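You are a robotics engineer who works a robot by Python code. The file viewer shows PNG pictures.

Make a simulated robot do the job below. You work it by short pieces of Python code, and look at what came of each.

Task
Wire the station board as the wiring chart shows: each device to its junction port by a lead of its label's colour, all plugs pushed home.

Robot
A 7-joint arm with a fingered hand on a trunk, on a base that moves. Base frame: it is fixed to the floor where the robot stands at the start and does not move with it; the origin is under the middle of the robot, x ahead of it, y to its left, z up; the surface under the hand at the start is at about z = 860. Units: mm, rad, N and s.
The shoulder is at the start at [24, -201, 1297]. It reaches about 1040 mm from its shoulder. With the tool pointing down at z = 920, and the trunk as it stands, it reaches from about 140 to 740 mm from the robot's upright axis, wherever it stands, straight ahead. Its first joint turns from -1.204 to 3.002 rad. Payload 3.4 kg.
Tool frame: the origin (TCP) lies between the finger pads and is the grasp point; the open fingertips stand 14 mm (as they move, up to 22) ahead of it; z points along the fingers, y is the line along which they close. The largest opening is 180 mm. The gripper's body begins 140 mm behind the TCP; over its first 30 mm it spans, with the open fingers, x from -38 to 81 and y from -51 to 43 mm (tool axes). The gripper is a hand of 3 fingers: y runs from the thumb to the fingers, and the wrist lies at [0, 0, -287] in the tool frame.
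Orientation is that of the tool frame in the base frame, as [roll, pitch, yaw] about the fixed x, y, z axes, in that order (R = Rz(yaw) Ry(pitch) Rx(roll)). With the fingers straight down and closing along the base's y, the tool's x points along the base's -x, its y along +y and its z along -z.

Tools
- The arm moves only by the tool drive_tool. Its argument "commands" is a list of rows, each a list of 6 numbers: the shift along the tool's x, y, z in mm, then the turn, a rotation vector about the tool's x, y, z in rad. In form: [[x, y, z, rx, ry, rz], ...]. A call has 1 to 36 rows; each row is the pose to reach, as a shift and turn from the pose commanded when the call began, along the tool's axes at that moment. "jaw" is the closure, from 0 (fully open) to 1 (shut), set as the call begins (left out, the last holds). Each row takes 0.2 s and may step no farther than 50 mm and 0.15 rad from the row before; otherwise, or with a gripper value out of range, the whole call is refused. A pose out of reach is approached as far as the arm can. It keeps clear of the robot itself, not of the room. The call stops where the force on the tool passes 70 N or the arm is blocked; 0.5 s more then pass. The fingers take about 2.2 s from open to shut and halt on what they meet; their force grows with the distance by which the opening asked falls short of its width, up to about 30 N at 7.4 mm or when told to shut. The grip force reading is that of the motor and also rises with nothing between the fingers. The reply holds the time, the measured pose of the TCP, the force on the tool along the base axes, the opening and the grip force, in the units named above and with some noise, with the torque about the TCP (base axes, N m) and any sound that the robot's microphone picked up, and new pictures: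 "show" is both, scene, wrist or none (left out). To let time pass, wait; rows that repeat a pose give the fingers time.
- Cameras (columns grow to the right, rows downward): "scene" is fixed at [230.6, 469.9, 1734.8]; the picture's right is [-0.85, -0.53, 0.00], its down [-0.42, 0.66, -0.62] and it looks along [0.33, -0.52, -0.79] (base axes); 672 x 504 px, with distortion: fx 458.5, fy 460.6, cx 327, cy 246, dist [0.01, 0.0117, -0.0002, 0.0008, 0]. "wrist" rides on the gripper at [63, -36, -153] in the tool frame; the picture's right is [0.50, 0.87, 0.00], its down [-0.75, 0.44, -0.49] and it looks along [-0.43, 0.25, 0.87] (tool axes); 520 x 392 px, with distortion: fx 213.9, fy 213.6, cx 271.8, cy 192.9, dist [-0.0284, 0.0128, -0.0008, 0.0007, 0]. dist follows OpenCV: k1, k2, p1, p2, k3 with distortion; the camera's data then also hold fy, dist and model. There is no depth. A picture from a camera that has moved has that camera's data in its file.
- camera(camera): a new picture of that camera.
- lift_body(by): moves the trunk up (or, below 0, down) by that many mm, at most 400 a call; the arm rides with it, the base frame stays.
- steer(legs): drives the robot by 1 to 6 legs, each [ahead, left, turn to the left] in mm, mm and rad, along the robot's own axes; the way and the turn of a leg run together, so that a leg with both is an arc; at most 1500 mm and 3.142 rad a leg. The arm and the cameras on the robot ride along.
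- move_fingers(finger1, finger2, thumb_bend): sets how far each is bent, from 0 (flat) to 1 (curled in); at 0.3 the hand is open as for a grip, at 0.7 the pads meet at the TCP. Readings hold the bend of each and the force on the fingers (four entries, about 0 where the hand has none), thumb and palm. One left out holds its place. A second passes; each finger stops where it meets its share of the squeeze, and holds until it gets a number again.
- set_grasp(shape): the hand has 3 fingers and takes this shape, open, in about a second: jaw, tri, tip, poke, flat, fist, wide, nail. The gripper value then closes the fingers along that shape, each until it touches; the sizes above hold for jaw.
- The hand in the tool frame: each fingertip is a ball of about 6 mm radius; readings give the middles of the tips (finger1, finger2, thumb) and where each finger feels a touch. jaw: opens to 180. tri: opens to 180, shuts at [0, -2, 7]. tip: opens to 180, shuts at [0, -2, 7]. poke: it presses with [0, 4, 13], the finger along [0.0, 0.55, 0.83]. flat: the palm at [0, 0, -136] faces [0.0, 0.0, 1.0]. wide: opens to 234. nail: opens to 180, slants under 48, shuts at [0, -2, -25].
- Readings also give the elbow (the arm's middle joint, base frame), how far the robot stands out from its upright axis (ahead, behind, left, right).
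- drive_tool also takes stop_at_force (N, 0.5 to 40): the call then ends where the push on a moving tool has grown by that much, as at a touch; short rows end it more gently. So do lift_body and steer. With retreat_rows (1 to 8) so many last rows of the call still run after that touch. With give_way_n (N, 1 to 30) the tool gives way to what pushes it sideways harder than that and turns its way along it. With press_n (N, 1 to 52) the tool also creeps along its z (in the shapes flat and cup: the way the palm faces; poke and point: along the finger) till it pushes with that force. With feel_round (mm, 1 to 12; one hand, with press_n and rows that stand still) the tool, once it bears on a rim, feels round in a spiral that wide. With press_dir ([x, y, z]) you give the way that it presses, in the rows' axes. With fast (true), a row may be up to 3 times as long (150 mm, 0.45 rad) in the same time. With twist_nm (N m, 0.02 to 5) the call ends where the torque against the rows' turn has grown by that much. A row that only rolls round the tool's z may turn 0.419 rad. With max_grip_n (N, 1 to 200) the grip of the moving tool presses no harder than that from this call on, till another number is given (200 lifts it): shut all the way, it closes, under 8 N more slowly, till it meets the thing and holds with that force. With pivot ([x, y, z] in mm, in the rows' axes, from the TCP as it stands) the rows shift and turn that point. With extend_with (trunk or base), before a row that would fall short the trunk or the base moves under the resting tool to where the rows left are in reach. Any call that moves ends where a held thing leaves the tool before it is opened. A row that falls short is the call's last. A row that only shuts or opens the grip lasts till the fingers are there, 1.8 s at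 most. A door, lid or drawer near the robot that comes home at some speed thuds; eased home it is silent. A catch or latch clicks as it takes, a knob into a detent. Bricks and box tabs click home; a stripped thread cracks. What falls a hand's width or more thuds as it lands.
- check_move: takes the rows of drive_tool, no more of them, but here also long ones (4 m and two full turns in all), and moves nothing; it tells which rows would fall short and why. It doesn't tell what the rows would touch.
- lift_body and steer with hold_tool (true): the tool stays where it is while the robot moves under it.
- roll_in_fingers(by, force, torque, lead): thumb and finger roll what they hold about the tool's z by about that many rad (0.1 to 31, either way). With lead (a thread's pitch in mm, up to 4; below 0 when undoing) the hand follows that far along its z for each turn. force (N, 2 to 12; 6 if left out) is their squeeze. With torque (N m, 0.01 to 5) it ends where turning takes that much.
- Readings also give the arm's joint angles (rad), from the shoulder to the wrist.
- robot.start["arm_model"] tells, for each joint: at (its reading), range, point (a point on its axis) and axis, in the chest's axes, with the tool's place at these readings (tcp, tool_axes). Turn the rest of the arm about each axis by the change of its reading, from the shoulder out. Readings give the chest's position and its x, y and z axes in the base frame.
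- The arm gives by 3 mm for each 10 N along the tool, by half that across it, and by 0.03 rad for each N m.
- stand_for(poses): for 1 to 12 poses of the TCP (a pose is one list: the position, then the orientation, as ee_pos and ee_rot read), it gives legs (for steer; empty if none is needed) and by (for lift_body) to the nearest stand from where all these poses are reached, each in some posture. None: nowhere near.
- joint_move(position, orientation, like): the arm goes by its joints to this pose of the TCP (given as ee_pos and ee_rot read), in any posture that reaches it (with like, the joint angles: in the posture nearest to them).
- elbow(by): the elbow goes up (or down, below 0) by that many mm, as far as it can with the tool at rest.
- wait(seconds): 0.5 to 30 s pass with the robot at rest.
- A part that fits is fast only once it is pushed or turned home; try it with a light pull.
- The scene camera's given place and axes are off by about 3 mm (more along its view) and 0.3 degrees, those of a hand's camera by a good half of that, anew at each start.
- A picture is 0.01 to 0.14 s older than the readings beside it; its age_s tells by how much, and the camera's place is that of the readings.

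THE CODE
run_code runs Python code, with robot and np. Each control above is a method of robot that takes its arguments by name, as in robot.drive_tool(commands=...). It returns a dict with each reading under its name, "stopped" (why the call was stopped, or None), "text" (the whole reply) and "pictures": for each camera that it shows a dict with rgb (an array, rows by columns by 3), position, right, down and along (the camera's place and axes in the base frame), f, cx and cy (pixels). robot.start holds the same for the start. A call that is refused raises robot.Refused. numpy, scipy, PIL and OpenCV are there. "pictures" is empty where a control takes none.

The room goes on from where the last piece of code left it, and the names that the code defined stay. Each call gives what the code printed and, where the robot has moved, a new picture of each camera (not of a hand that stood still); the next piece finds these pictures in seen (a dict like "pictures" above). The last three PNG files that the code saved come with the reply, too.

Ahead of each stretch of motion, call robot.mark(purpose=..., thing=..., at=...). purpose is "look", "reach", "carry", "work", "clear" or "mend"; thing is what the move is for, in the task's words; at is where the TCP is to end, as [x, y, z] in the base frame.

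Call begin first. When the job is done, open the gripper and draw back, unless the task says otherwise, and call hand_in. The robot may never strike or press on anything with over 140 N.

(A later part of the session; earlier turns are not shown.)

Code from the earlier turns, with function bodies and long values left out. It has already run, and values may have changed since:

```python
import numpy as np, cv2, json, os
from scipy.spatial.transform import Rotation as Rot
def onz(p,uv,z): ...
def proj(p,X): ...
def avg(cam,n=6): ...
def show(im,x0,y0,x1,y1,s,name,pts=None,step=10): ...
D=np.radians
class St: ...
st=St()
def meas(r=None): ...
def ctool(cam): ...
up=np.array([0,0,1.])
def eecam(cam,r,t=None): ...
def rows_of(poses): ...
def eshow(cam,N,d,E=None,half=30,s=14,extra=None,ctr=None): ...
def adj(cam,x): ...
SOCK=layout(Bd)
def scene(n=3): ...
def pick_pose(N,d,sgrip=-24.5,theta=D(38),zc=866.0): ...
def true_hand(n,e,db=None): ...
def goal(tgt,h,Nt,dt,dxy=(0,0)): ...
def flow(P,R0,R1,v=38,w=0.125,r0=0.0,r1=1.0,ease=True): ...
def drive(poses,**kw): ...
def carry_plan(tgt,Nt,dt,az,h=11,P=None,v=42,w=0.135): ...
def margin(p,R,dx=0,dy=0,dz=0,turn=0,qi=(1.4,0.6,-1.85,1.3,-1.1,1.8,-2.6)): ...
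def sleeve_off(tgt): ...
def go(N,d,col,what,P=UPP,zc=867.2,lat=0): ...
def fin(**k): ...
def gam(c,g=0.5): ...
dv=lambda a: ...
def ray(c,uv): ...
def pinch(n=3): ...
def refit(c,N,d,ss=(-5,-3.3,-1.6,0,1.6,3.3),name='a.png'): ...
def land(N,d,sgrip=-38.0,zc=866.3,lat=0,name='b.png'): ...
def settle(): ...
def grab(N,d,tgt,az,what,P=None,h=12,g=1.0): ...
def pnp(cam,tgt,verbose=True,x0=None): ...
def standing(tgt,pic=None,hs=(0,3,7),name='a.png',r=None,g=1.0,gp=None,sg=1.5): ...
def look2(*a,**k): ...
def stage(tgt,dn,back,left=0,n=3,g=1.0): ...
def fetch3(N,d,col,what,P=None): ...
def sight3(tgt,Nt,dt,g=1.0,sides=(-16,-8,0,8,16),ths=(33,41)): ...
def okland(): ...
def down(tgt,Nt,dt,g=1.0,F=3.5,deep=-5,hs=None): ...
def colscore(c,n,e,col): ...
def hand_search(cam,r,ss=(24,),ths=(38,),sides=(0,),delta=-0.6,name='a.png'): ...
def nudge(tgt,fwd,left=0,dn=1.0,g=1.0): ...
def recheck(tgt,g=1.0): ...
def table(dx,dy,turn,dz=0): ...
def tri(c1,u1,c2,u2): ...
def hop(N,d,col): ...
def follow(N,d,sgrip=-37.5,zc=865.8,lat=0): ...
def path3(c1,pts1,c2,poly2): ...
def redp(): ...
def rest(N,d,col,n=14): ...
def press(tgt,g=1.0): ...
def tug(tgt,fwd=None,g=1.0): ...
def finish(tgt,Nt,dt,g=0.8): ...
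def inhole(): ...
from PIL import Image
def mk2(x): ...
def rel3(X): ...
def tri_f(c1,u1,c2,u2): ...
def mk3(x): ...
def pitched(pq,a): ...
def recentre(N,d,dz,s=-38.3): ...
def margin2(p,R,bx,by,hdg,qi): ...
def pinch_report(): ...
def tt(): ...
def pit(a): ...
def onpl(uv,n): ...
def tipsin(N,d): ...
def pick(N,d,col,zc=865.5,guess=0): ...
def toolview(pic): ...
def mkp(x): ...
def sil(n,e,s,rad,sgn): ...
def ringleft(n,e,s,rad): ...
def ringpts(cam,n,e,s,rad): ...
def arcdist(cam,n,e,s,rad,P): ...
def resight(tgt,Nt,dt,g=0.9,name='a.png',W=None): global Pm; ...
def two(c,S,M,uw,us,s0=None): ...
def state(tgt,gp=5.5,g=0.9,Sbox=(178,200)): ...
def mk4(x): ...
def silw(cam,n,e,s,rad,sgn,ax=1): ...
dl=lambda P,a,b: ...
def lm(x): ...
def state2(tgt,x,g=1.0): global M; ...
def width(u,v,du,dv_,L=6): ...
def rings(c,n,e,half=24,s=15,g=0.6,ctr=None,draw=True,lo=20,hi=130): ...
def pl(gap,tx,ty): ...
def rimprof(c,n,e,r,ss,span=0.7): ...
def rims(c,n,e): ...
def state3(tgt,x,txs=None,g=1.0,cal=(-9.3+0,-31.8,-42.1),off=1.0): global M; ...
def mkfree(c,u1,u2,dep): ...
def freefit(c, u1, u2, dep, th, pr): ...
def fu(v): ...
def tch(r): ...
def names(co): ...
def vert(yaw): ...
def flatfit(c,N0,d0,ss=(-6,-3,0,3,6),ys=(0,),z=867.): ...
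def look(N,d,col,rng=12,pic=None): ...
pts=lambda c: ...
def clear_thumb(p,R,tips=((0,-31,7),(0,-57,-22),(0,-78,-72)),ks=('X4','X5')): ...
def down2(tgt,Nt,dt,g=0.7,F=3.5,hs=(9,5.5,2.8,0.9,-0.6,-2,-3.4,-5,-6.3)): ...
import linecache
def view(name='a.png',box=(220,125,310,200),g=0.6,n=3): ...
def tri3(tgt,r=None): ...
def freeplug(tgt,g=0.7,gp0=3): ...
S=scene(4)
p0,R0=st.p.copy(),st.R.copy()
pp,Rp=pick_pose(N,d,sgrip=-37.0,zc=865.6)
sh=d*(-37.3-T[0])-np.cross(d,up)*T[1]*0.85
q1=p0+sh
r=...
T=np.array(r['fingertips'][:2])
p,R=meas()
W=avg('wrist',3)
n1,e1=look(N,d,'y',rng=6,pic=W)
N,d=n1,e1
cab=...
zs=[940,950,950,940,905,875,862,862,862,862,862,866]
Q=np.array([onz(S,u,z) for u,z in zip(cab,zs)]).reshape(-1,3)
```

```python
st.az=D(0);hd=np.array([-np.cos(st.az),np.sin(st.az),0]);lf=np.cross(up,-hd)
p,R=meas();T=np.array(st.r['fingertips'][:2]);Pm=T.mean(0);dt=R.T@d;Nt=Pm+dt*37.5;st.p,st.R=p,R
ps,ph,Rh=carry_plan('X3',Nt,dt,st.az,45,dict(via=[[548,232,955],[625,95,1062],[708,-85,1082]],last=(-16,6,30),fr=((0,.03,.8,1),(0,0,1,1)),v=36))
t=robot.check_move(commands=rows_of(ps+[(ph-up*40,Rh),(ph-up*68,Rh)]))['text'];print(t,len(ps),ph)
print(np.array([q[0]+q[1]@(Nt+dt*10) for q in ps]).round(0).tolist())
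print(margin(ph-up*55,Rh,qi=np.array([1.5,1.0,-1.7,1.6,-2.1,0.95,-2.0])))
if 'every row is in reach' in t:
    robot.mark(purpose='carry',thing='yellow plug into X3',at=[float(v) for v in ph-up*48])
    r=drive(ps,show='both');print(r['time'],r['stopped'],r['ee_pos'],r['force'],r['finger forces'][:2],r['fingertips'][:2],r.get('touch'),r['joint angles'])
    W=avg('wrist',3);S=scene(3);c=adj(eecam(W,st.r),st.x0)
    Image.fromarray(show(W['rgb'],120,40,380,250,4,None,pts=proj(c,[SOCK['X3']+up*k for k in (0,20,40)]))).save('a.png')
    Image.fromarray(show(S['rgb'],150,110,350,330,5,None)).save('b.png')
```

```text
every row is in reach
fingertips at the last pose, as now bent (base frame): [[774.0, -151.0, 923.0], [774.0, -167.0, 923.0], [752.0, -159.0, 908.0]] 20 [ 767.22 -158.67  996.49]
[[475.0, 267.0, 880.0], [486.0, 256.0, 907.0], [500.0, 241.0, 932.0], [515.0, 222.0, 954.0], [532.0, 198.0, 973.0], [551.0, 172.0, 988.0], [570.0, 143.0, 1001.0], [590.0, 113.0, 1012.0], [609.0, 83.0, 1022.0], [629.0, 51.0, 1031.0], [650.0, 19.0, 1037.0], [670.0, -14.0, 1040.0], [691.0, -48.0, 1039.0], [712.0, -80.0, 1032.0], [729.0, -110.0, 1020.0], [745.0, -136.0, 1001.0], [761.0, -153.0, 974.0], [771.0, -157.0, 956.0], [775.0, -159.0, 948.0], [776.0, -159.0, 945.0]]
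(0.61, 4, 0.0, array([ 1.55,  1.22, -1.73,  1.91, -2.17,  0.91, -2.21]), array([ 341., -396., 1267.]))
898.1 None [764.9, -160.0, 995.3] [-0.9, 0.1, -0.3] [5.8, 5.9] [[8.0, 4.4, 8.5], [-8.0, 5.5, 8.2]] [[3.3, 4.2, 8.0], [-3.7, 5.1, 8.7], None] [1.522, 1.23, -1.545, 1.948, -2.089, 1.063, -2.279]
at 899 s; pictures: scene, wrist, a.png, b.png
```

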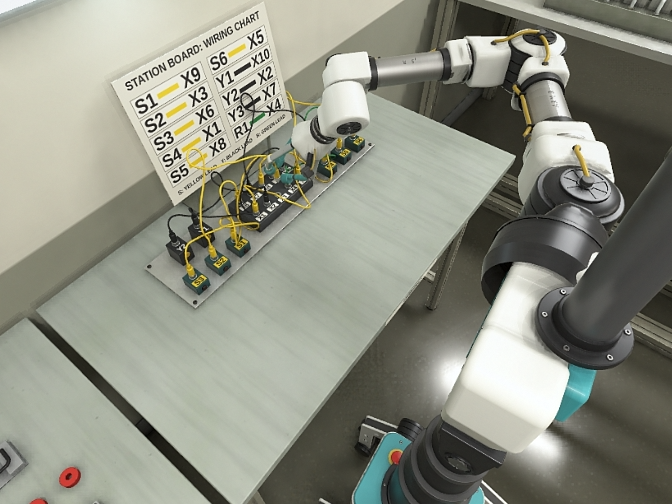

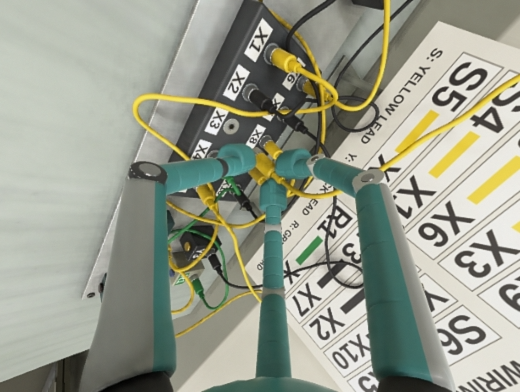

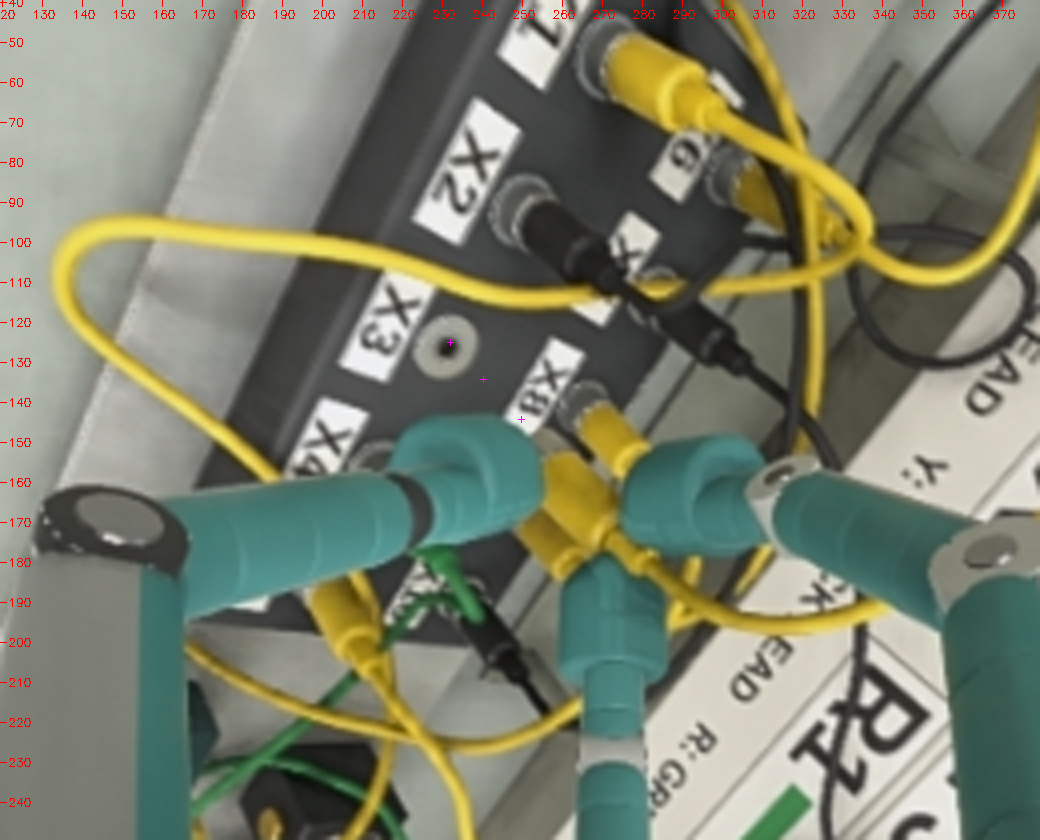

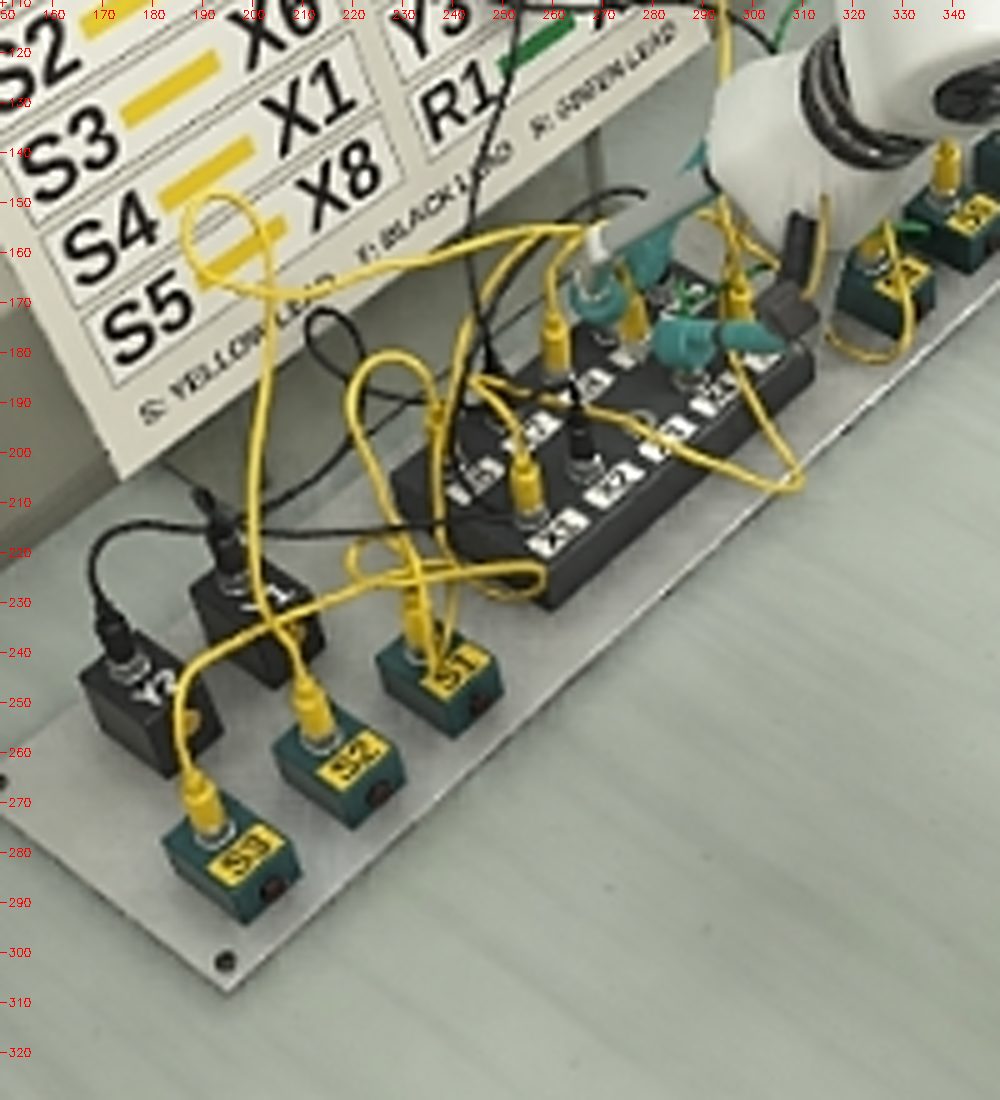

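```python
W=avg('wrist',5);Pm=np.mean(st.r['fingertips'][:2],0)
Nt,dt=resight('X3',*mkp([39,0,38.0,0,0.3]),g=1.0,W=W,name='c.png');print(rims(toolview(W),Nt,dt))
Image.fromarray(np.hstack([eshow(toolview(W),Nt,dt,st.sv[6],half=26,s=14),show(W['rgb'],240,140,292,192,14,None)])).save('a.png')
Sg=scene(6);p,R=st.pt,st.Rt;n2=true_hand(Nt,dt)[0]
Image.fromarray(eshow(Sg,p+R@n2,R@dt,None,half=18,s=22)).save('b.png')
```

```text
pnp [ 0.15  1.83 -0.49  2.9  -0.3   4.62] {'X3': 0.01} TCP shift [ 0.48  2.68 -0.63]
score 34 [38.  -2.1 37.3 -1.3  0.2] tip [-1.8 -0.9 43.3] sleeve [-1.7 -0.  89.3]
[-11.9 -33.2 -43.8]
at 899 s; pictures: c.png, a.png, b.png
```

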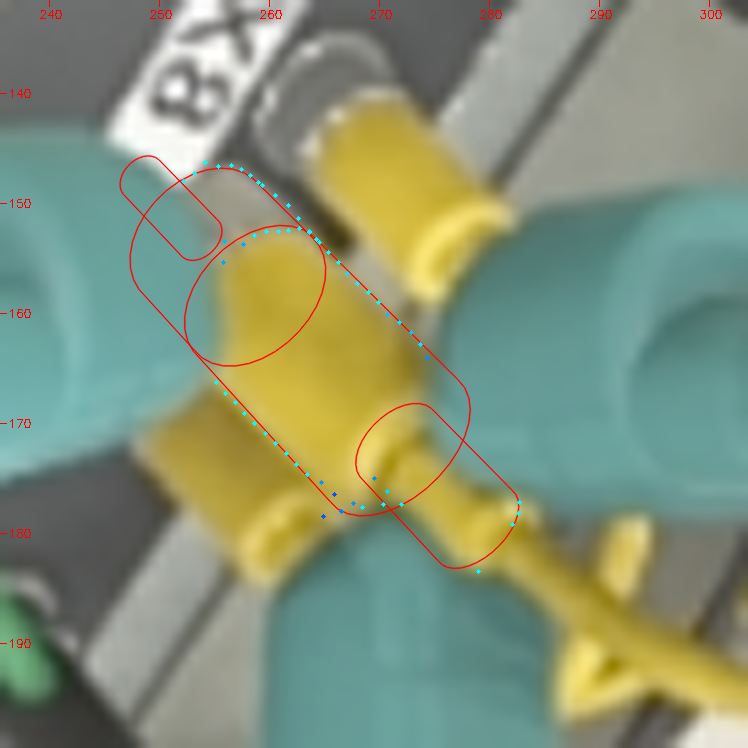

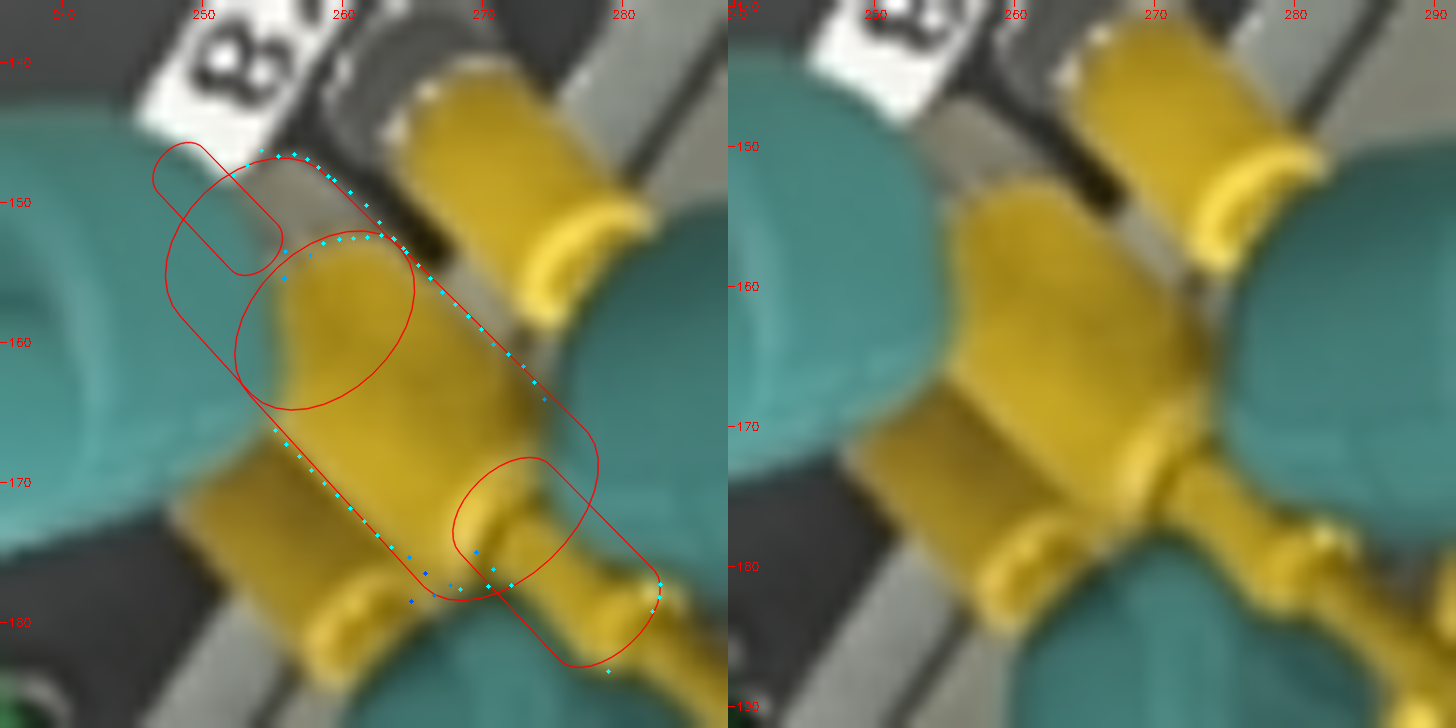

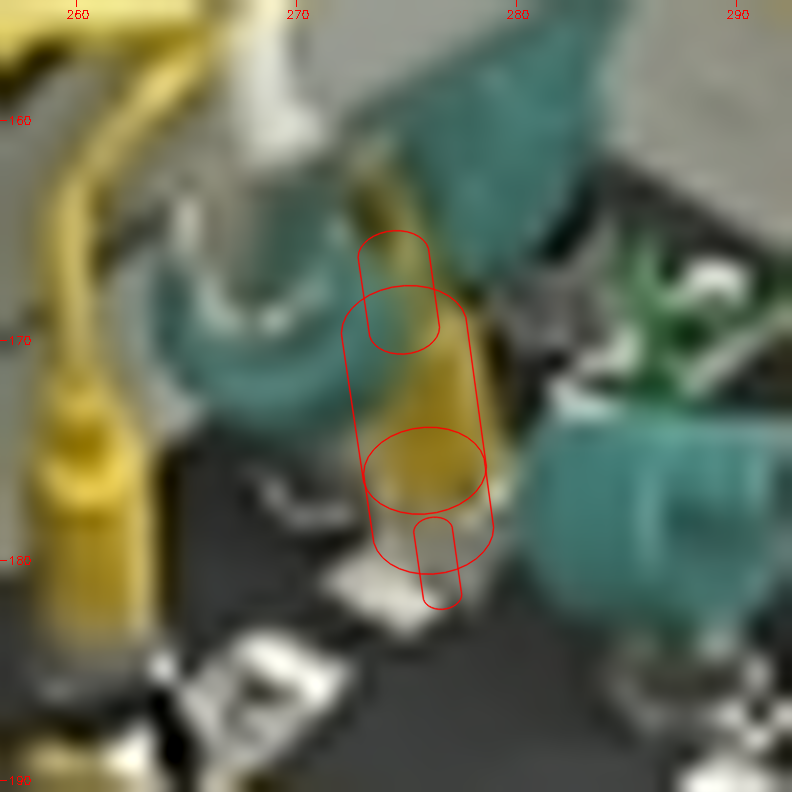

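```python
pg,Rg=goal('X3',13,Nt,dt);print(pg,st.p,Rot.from_matrix(st.R.T@Rg).as_rotvec().round(3))
ps=flow([st.p,pg+up*14,pg],st.R,Rg,v=14,w=0.05,r0=0,r1=0.6)
r=drive(ps,show='wrist');print(r['time'],r['stopped'],r['ee_pos'],r['force'],r['finger forces'],r['fingertips'])
W=avg('wrist',5);Nt,dt=resight('X3',Nt,dt,g=1.0,W=W,name='c.png');print(rims(toolview(W),Nt,dt))
Image.fromarray(np.hstack([eshow(toolview(W),Nt,dt,st.sv[6],half=26,s=14),show(W['rgb'],235,130,287,182,14,None)])).save('a.png')
Sg=scene(6);p,R=st.pt,st.Rt;n2=true_hand(Nt,dt)[0]
Image.fromarray(eshow(Sg,p+R@n2,R@dt,None,half=18,s=22)).save('b.png')
```

```text
[ 769.   -158.47  966.2 ] [ 767.22 -158.67  996.49] [-0.   -0.    0.04]
900.5 None [767.3, -159.2, 963.4] [0.6, 0.6, 1.1] [5.8, 5.9, 0.0, 0.1, 0.1, 0.0] [[8.0, 4.4, 8.5], [-8.0, 5.5, 8.2], [-0.4, -22.3, 7.6]]
pnp [ 0.06  0.95 -0.3   1.54 -0.29  3.74] {'X3': 0.01} TCP shift [ 0.34  1.55 -0.36]
score 34 [38.  -2.2 36.8 -0.9  0.1] tip [ 0.7 -0.2 12.3] sleeve [ 0.5 -0.1 58.3]
[ -9.5 -32.8 -43.4]
at 900 s; pictures: scene, wrist, c.png, a.png, b.png
```

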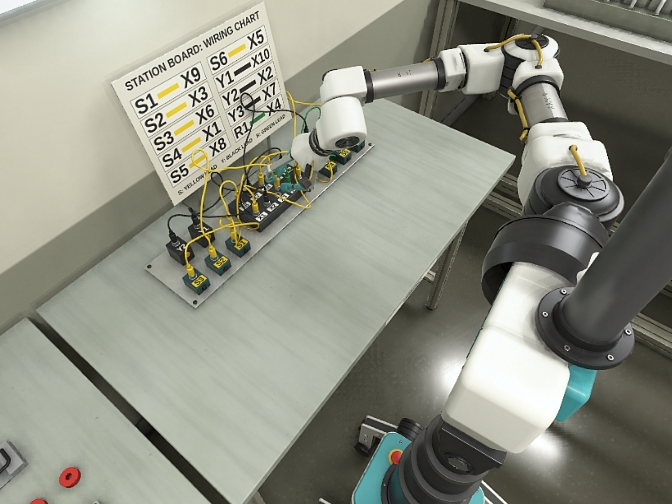

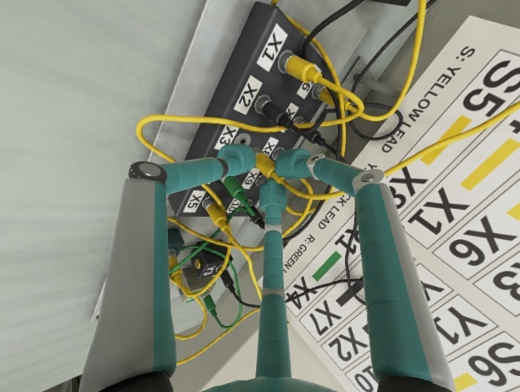

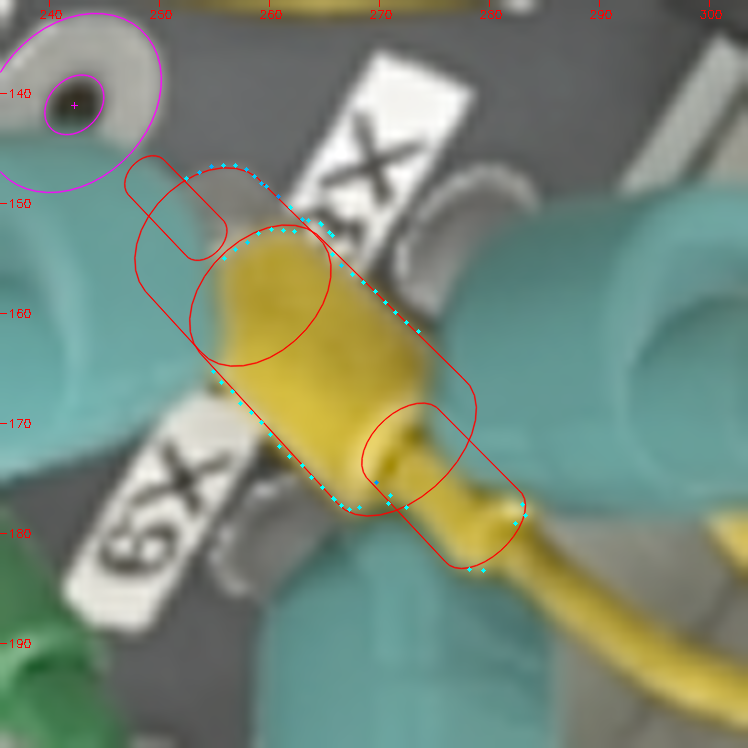

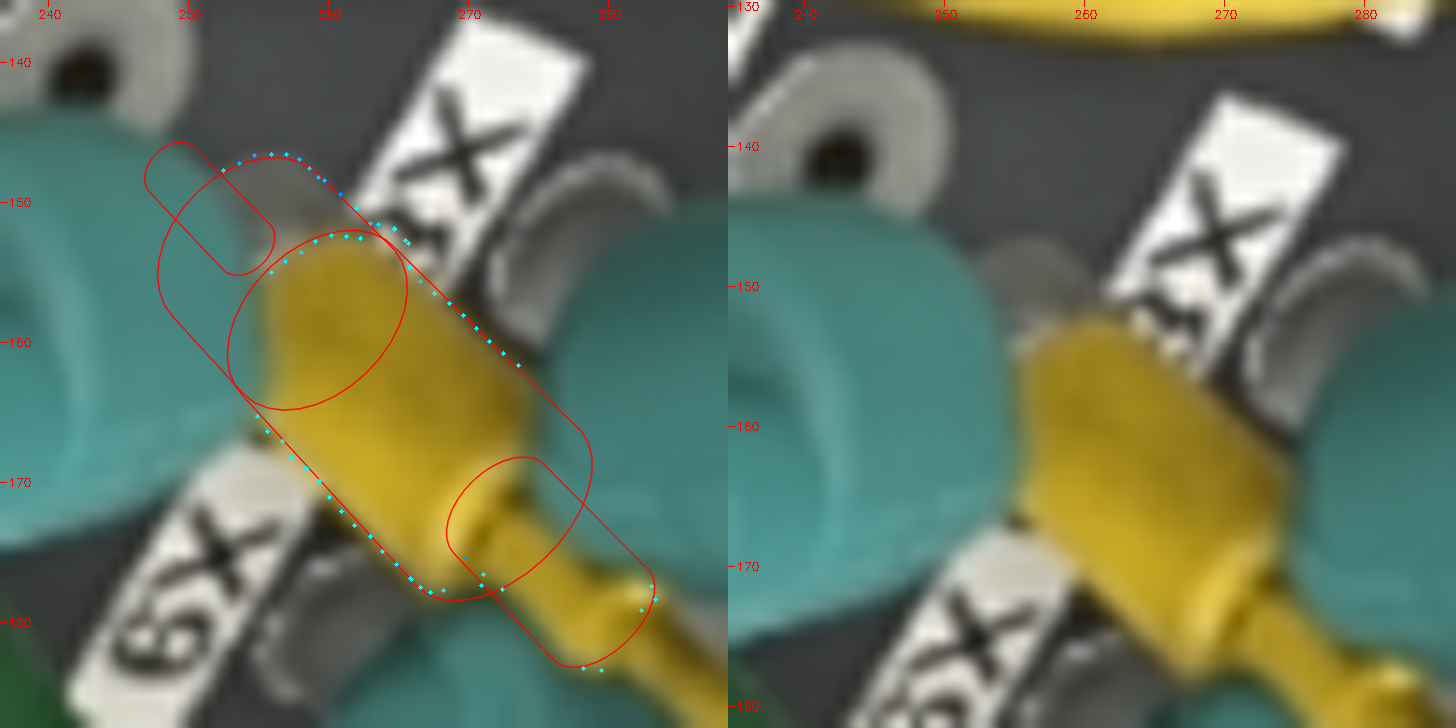

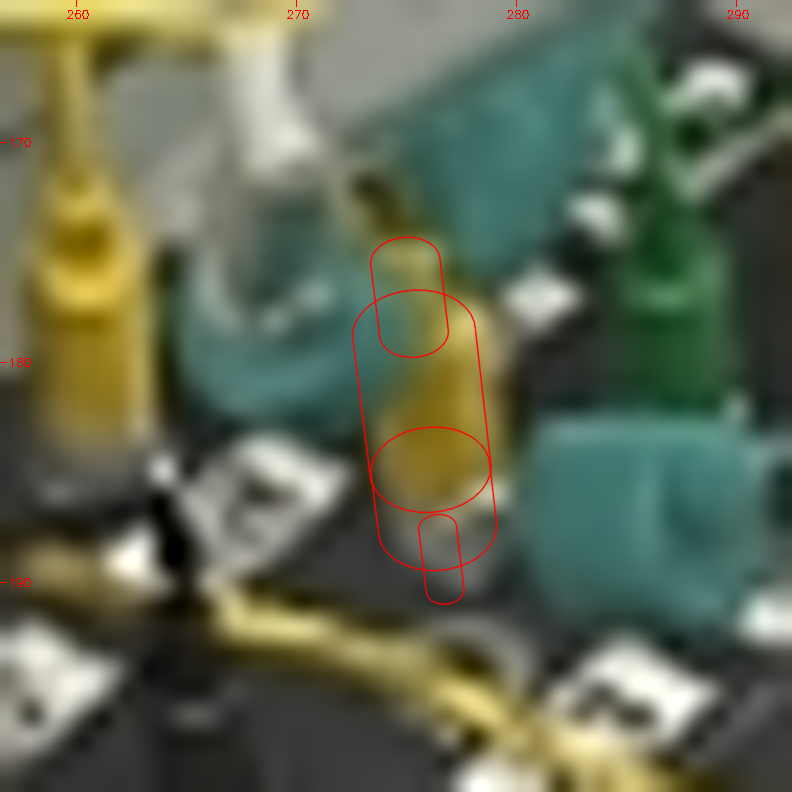

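```python
Nt,dt=down2('X3',Nt,dt,g=1.0);q=tri3('X3')
Image.fromarray(show(st.W['rgb'],225,120,305,200,12,None)).save('a.png')
```

```text
touched 902.6 None [767.8, -158.7, 947.7] h 48.8 F [0.8, -0.3, 2.3] ff [6.4, 6.5, 0.0, 0.0, 0.1, 0.1] [[7.5, 4.8, 7.7], [-7.5, 5.7, 8.4], [-0.4, -22.3, 7.6]]
tip - socket by the readings [ 1.   0.4 -3.4] []
no rings
score 40 [38.3 -5.5 36.8 -0.2  0. ] tip [ 0.1 -1.6 -3.3] sleeve [ 0.4  0.9 42.6]
   pinch rel socket (toward hand, left, up) [-0.6  1.  43.6] half width 7.5 F [0.8, -0.3, 2.3] ff [6.4, 6.5] 0.1 []
    f1 [-0.5  8.6 43.9] raw [ 1.1  8.  46. ] dir [ 0.3 -4.  -0.1] 6.4
    f2 [-0.8 -6.6 43.4] raw [ 0.7 -7.1 45.4] dir [-0.2  3.6  0.6] 6.5
    th [21.5  2.4 26.8] raw [22.8  1.9 29.1] dir None 0.1
    F(hand,left,up) [-0.8 -0.3  2.3] [0.68, 0.68, 0.63] []
at 903 s; pictures: scene, wrist, c.png, a.png
```

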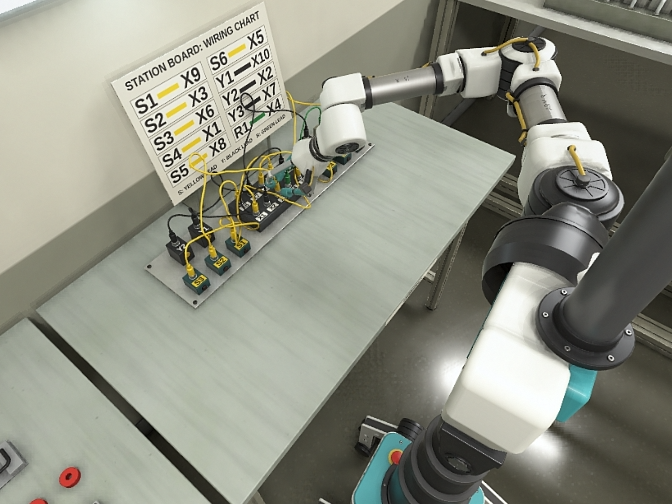

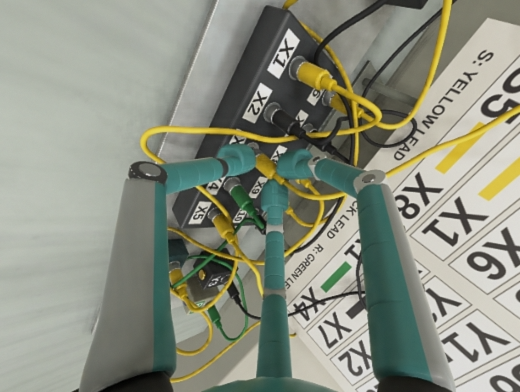

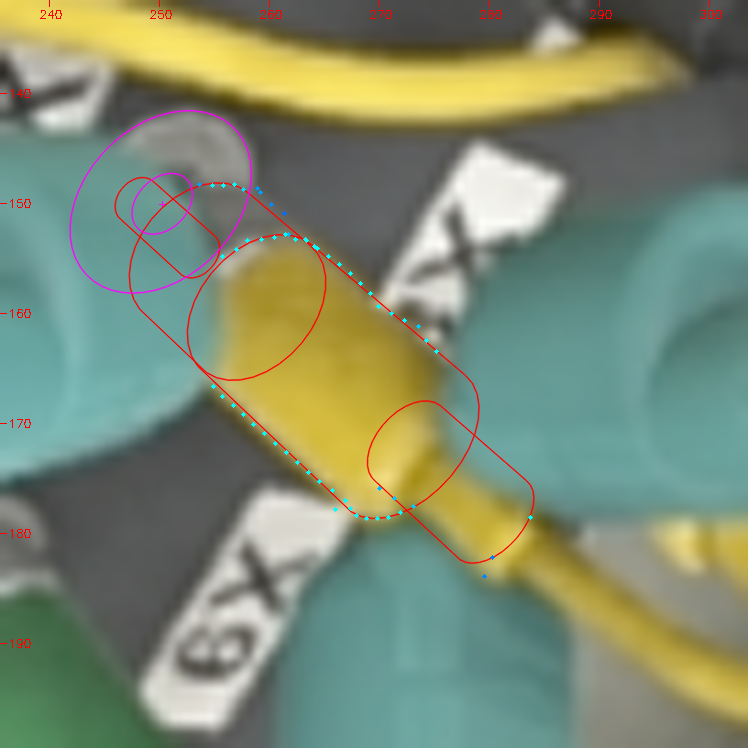

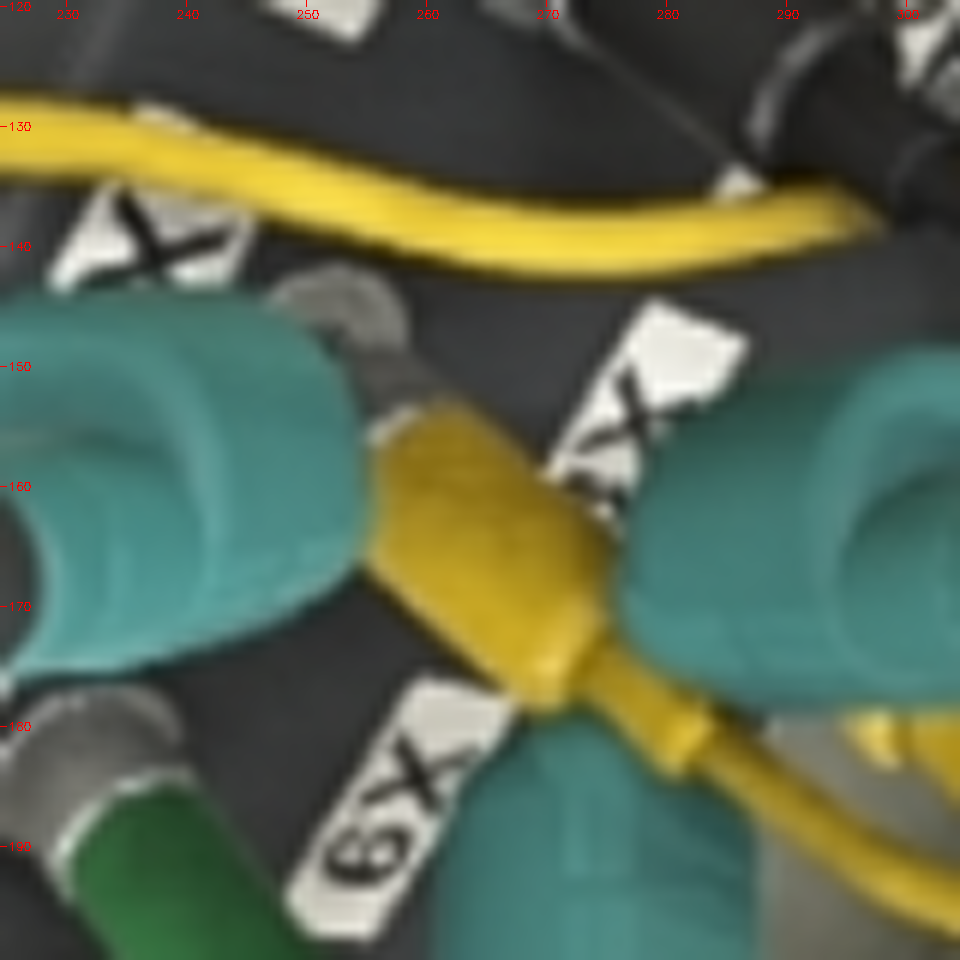

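```python
robot.mark(purpose='work',thing='press the yellow plug home in X3',at=[float(v) for v in st.p+hd*5-up*17])
o=stage('X3',8,2.7,-0.9,n=4,g=1.0);print(st.snap);q=tri3('X3')
```

```text
904.2 None [[8.0, 8.9, 7.9], [-7.4, 9.9, 7.9]]
   pinch rel socket (toward hand, left, up) [-1.3  0.2 42.2] half width 7.7 F [0.7, 0.9, 10.5] ff [7.6, 7.2] 0.1 []
no rings
score 37 gap 6.3 rms 0.41 sleeve (toward hand, left, up) [-2.8 -1.4 42.2]
False
    f1 [-1.3  8.  42.2] raw [ 0.3  7.3 44.2] dir [-0.4 -3.2 -1.8] 7.6
    f2 [-1.2 -7.6 42.2] raw [ 0.3 -8.1 44.2] dir [-0.3  4.  -1.2] 7.2
    th [23.9  1.5 22.3] raw [25.2  1.  24.6] dir None 0.1
    F(hand,left,up) [-0.7  0.9 10.5] [0.67, 0.67, 0.63] []
at 904 s; pictures: scene, wrist, a.png
```

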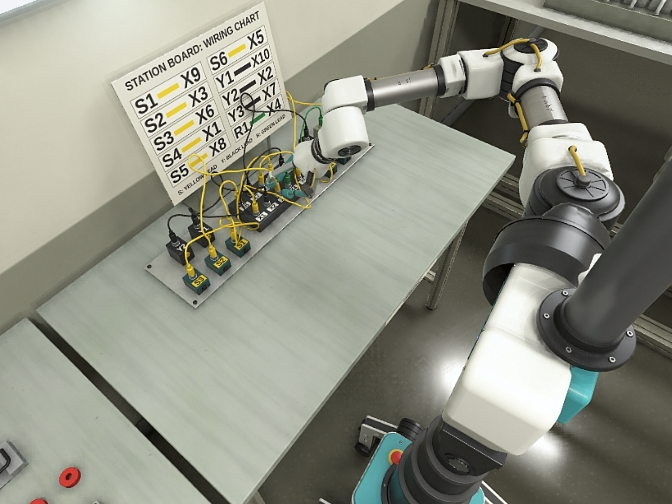

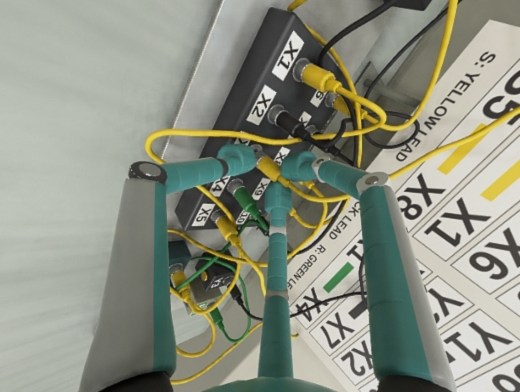

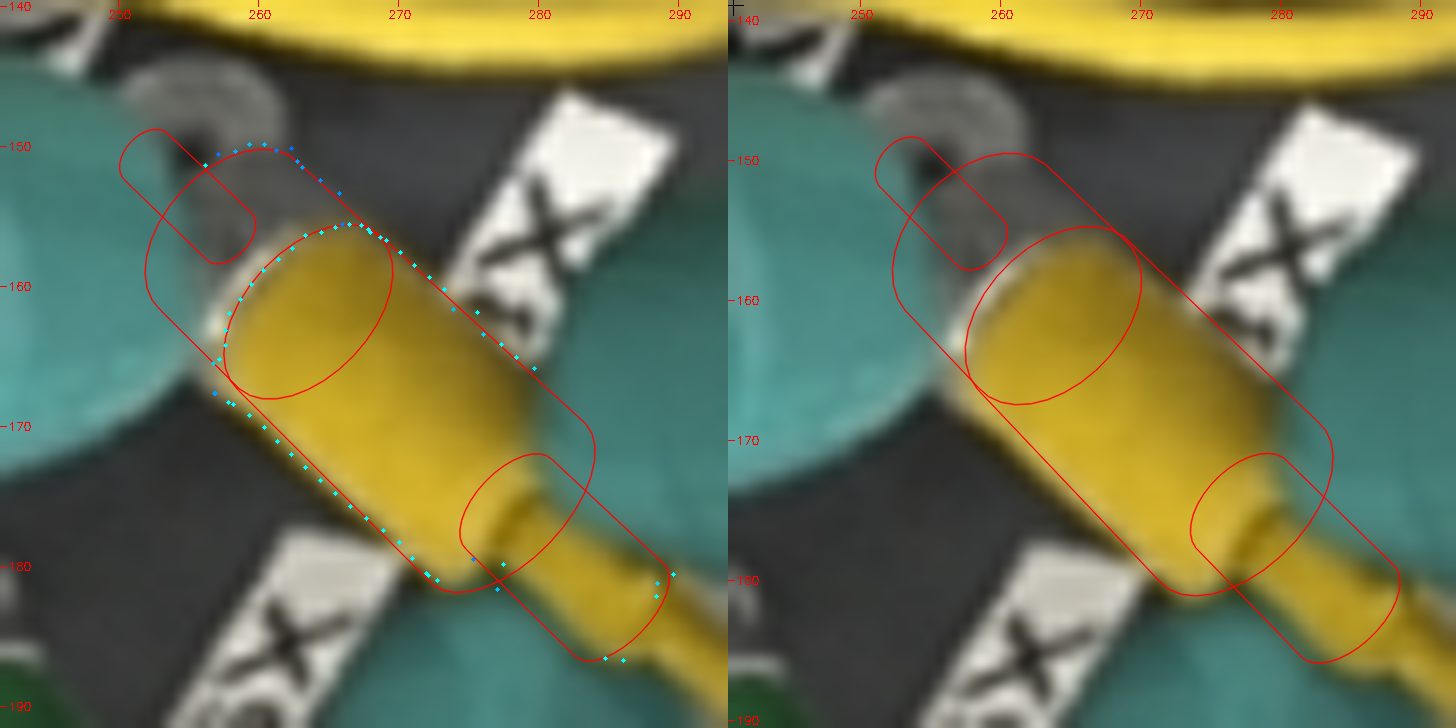

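```python
W=avg('wrist',10);c=adj(eecam(W,st.r),st.x0);M=SOCK['X3'];print(st.x0,ctool(c)[0]-meas()[0])
t=np.linspace(0,2*np.pi,50)
def circ(h,rr,o=(0,0)): return proj(c,M+np.c_[o[0]+rr*np.cos(t),o[1]+rr*np.sin(t),0*t+h])
im=np.uint8(np.clip((W['rgb'].astype(float)-10)/170,0,1)**0.7*255)
a=show(im,240,136,280,176,18,None);b=a.copy()
for h,rr,col in ((0,8.6,(255,0,255)),(0,4.5,(0,255,255)),(-3.3,2.2,(255,0,0)),(6.5,6.7,(0,255,0))):
    for u in (circ(h,rr)-[240,136]+.5)*18-.5: cv2.circle(b,(int(u[0]),int(u[1])),1,col,-1)
Image.fromarray(np.hstack([a,b])).save('a.png')
Pm=np.mean(st.r['fingertips'][:2],0);n_,e_=resight('X3',Nt,dt,g=1.0,W=W,name='c.png');print(rims(toolview(W),n_,e_))
```

```text
[-0.31  0.84 -0.54  1.53  0.58  3.39] [-0.15  1.41 -0.71]
no rings
score 43 [40.3 -6.9 36.5  0.1  0. ] tip [-0.5 -3.2 -4.4] sleeve [ 1.1  0.3 41.4]
[-10.8 -35.  -45.3]
at 904 s; pictures: a.png, c.png
```

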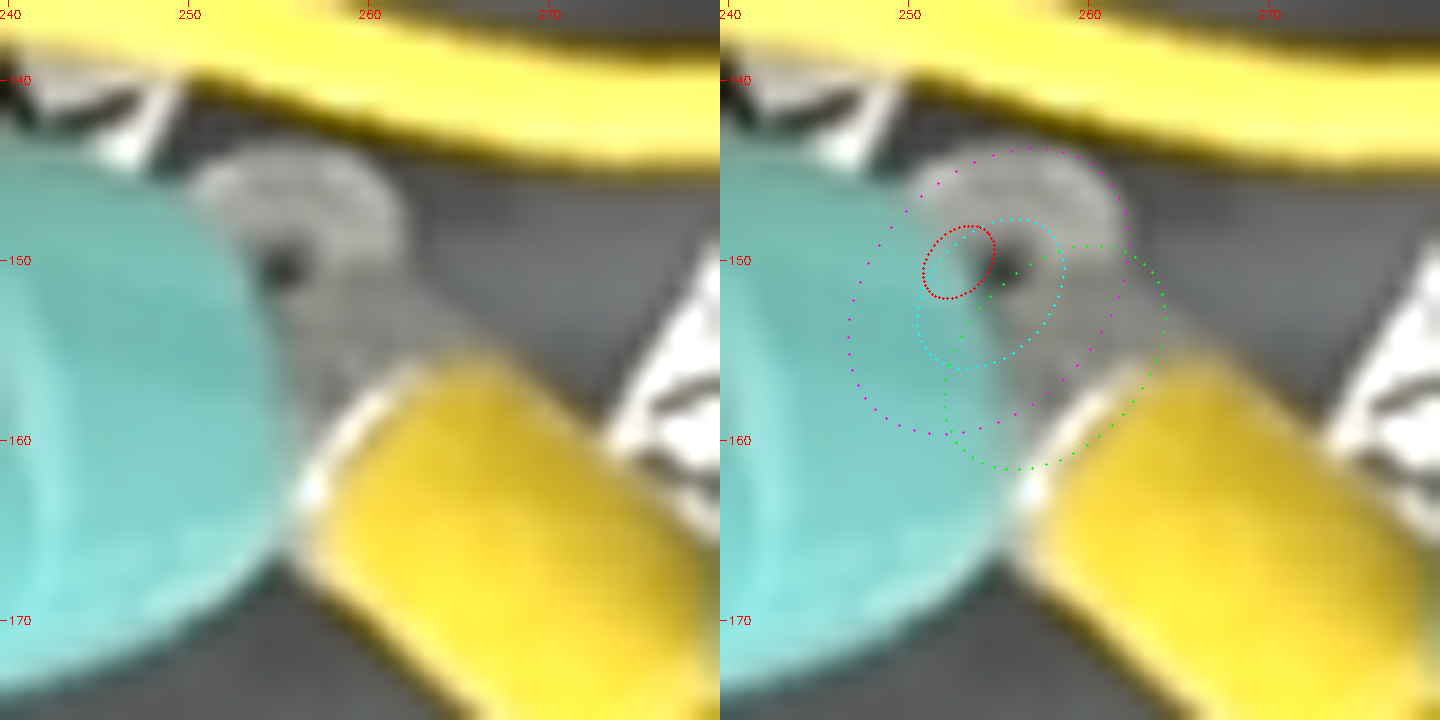

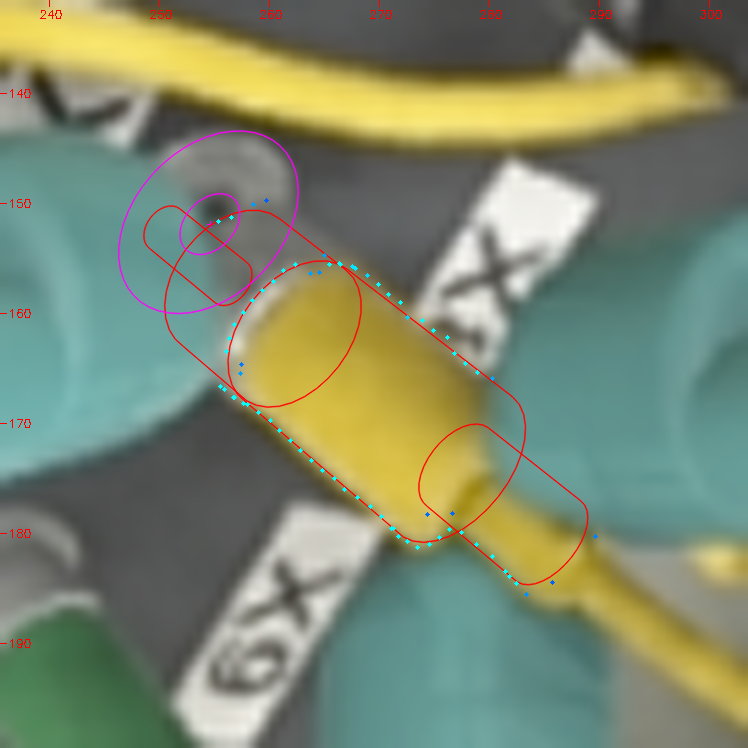

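```python
p0,R0=st.p.copy(),st.R.copy();q1=p0+up*12-hd*3.0+lf*0.8
robot.mark(purpose='mend',thing="set the yellow plug's pin into X3's hole",at=[float(v) for v in q1-up*6])
r=drive([(p0+(q1-p0)*np.array([a,a,b]),R0) for a,b in ((.45,.35),(.9,.75),(1,1))],show='wrist');print(r['time'],r['stopped'],r['ee_pos'],r['fingertips']);q=tri3('X3')
def aim(name='a.png'):
    global Nt,dt
    W=avg('wrist',8);st.W=W;Nt,dt=resight('X3',Nt,dt,g=1.0,W=W,name='c.png');print('rims',rims(toolview(W),Nt,dt))
    c=st.cam;im=np.uint8(np.clip((W['rgb'].astype(float)-10)/190,0,1)**0.8*255);a=show(im,238,134,290,186,14,None);b=eshow(dict(c,rgb=im),st.pt+st.Rt@Nt,st.Rt@dt,None,half=26,s=14,ctr=np.array([264,160]))
    t=np.linspace(0,2*np.pi,60)
    for rr in (9,2.8):
        for u in (proj(c,SOCK['X3']+np.c_[rr*np.cos(t),rr*np.sin(t),0*t])-[238,134]+.5)*14-.5: cv2.circle(b,(int(u[0]),int(u[1])),1,(255,0,255),-1)
    Image.fromarray(np.hstack([a,b])).save(name)
aim()
```

```text
905.3 None [766.7, -159.2, 948.4] [[8.5, 6.1, 8.9], [-7.2, 7.7, 8.5], [-0.4, -22.3, 7.6]]
    f1 [-1.2  9.1 44.5] raw [ 0.4  8.4 46.6] dir [ 0.8 -5.3  0.5] 3.3
    f2 [-1.4 -6.9 45.2] raw [ 0.1 -7.4 47.2] dir [0.7 2.9 0.1] 3.5
    th [22.7  1.9 27.5] raw [23.9  1.3 29.8] dir None 0.0
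    F(hand,left,up) [ 0.2  0.6 -1.2] [0.68, 0.68, 0.63] []
no rings
score 36 [41.1 -6.7 36.8 -0.9 -0. ] tip [-1.8 -3.1 -2. ] sleeve [ 0.9  0.2 43.8]
rims [-10.2 -33.7 -43.9]
at 905 s; pictures: scene, wrist, c.png, a.png
```

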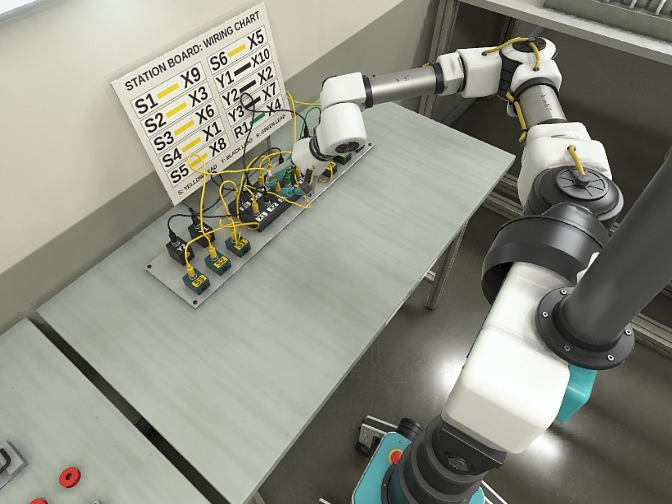

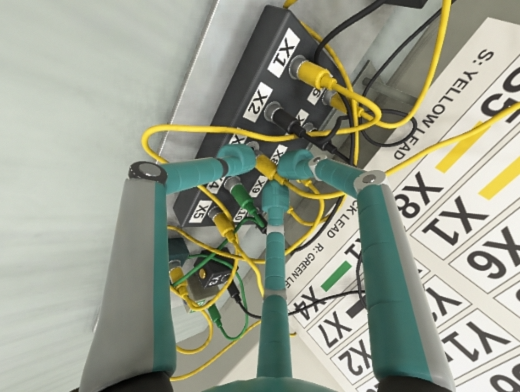

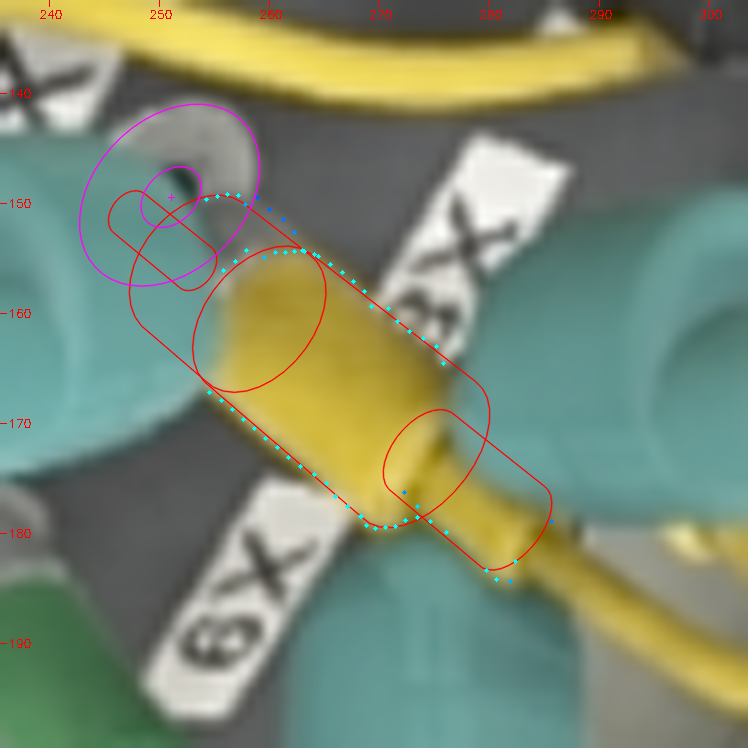

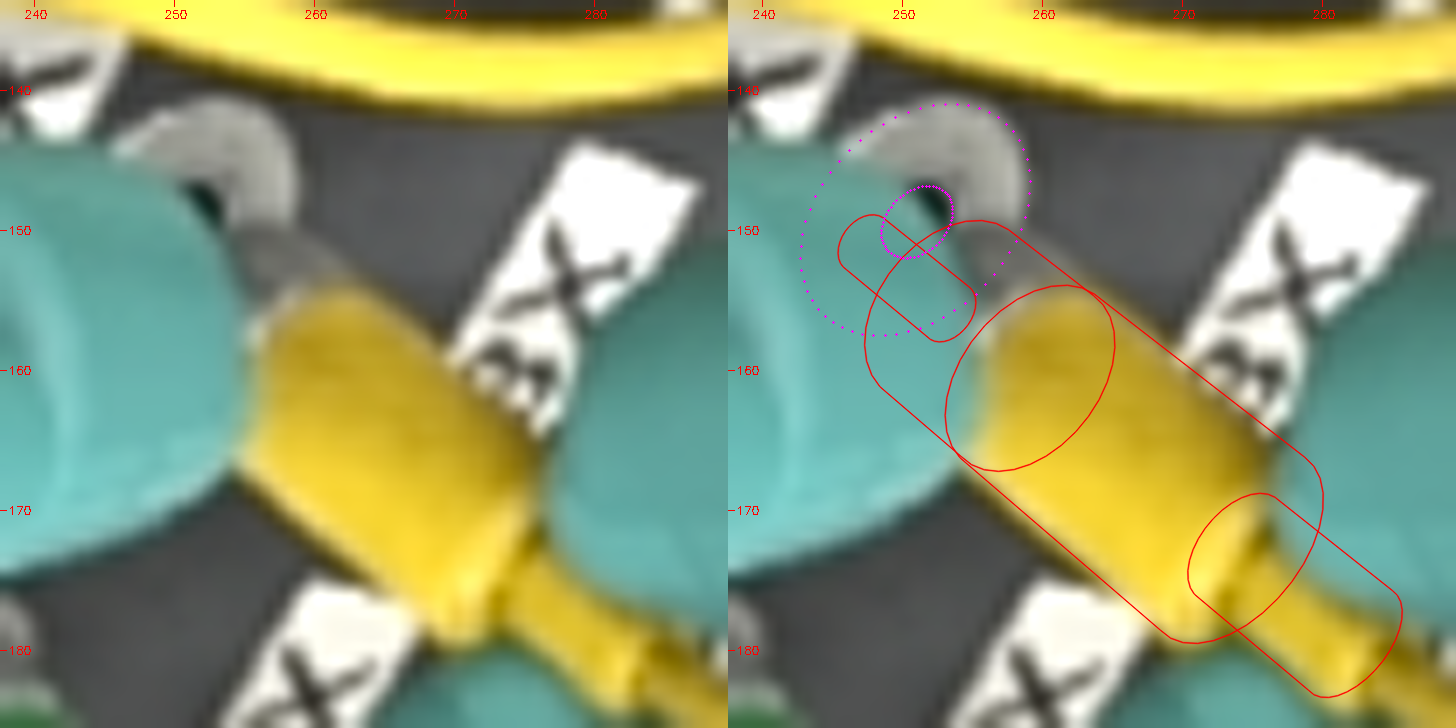

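```python
r=fin(finger1=0.706,finger2=0.706);q=tri3('X3');aim()
pg,Rg=goal('X3',3.0,Nt,dt,dxy=(0.9,0.0));p0,R0=st.p.copy(),st.R.copy();rv=Rot.from_matrix(R0.T@Rg).as_rotvec();print(pg,p0,rv.round(3))
TH2=((0,-22.5,7),(0,-51,-19),(0,-74,-69));print([(pg+Rg@np.array(x)-up*22).round(0) for x in TH2],clear_thumb(pg-up*22,Rg,TH2,['X2','X4']))
```

```text
906.4 [0.7, 0.68, 0.63] [5.4, 5.8] [[6.7, 2.8, 7.9], [-8.8, 3.7, 8.0]] [[2.8, 2.2, 8.4], [-5.2, 2.6, 8.6], None] z [945.8 945.6] Fz 1.45
    f1 [ 1.4  7.4 44.8] raw [ 2.9  6.8 46.9] dir [ 0.4 -3.9 -0.9] 5.4
    f2 [ 1.6 -8.3 44.7] raw [ 3.  -8.7 46.7] dir [ 0.3  3.7 -1. ] 5.8
    th [22.   1.9 29.1] raw [23.3  1.4 31.4] dir None 0.1
    F(hand,left,up) [-0.7  1.1  1.6] [0.7, 0.68, 0.63] []
no rings
score 33 [43.6 -2.8 35.  -0.2 -0.4] tip [-6.6 -0.6 -0.3] sleeve [-2.  -0.5 45.5]
rims [-11.8 -31.8 -41.7]
[ 771.33 -157.93  954.29] [ 768.88 -158.46  951.67] [-0.1   0.01  0.01]
[array([ 760., -156.,  912.]), array([ 721., -155.,  911.]), array([ 670., -153.,  931.])] [42.9, 45.0]
at 907 s; pictures: scene, wrist, c.png, a.png
```

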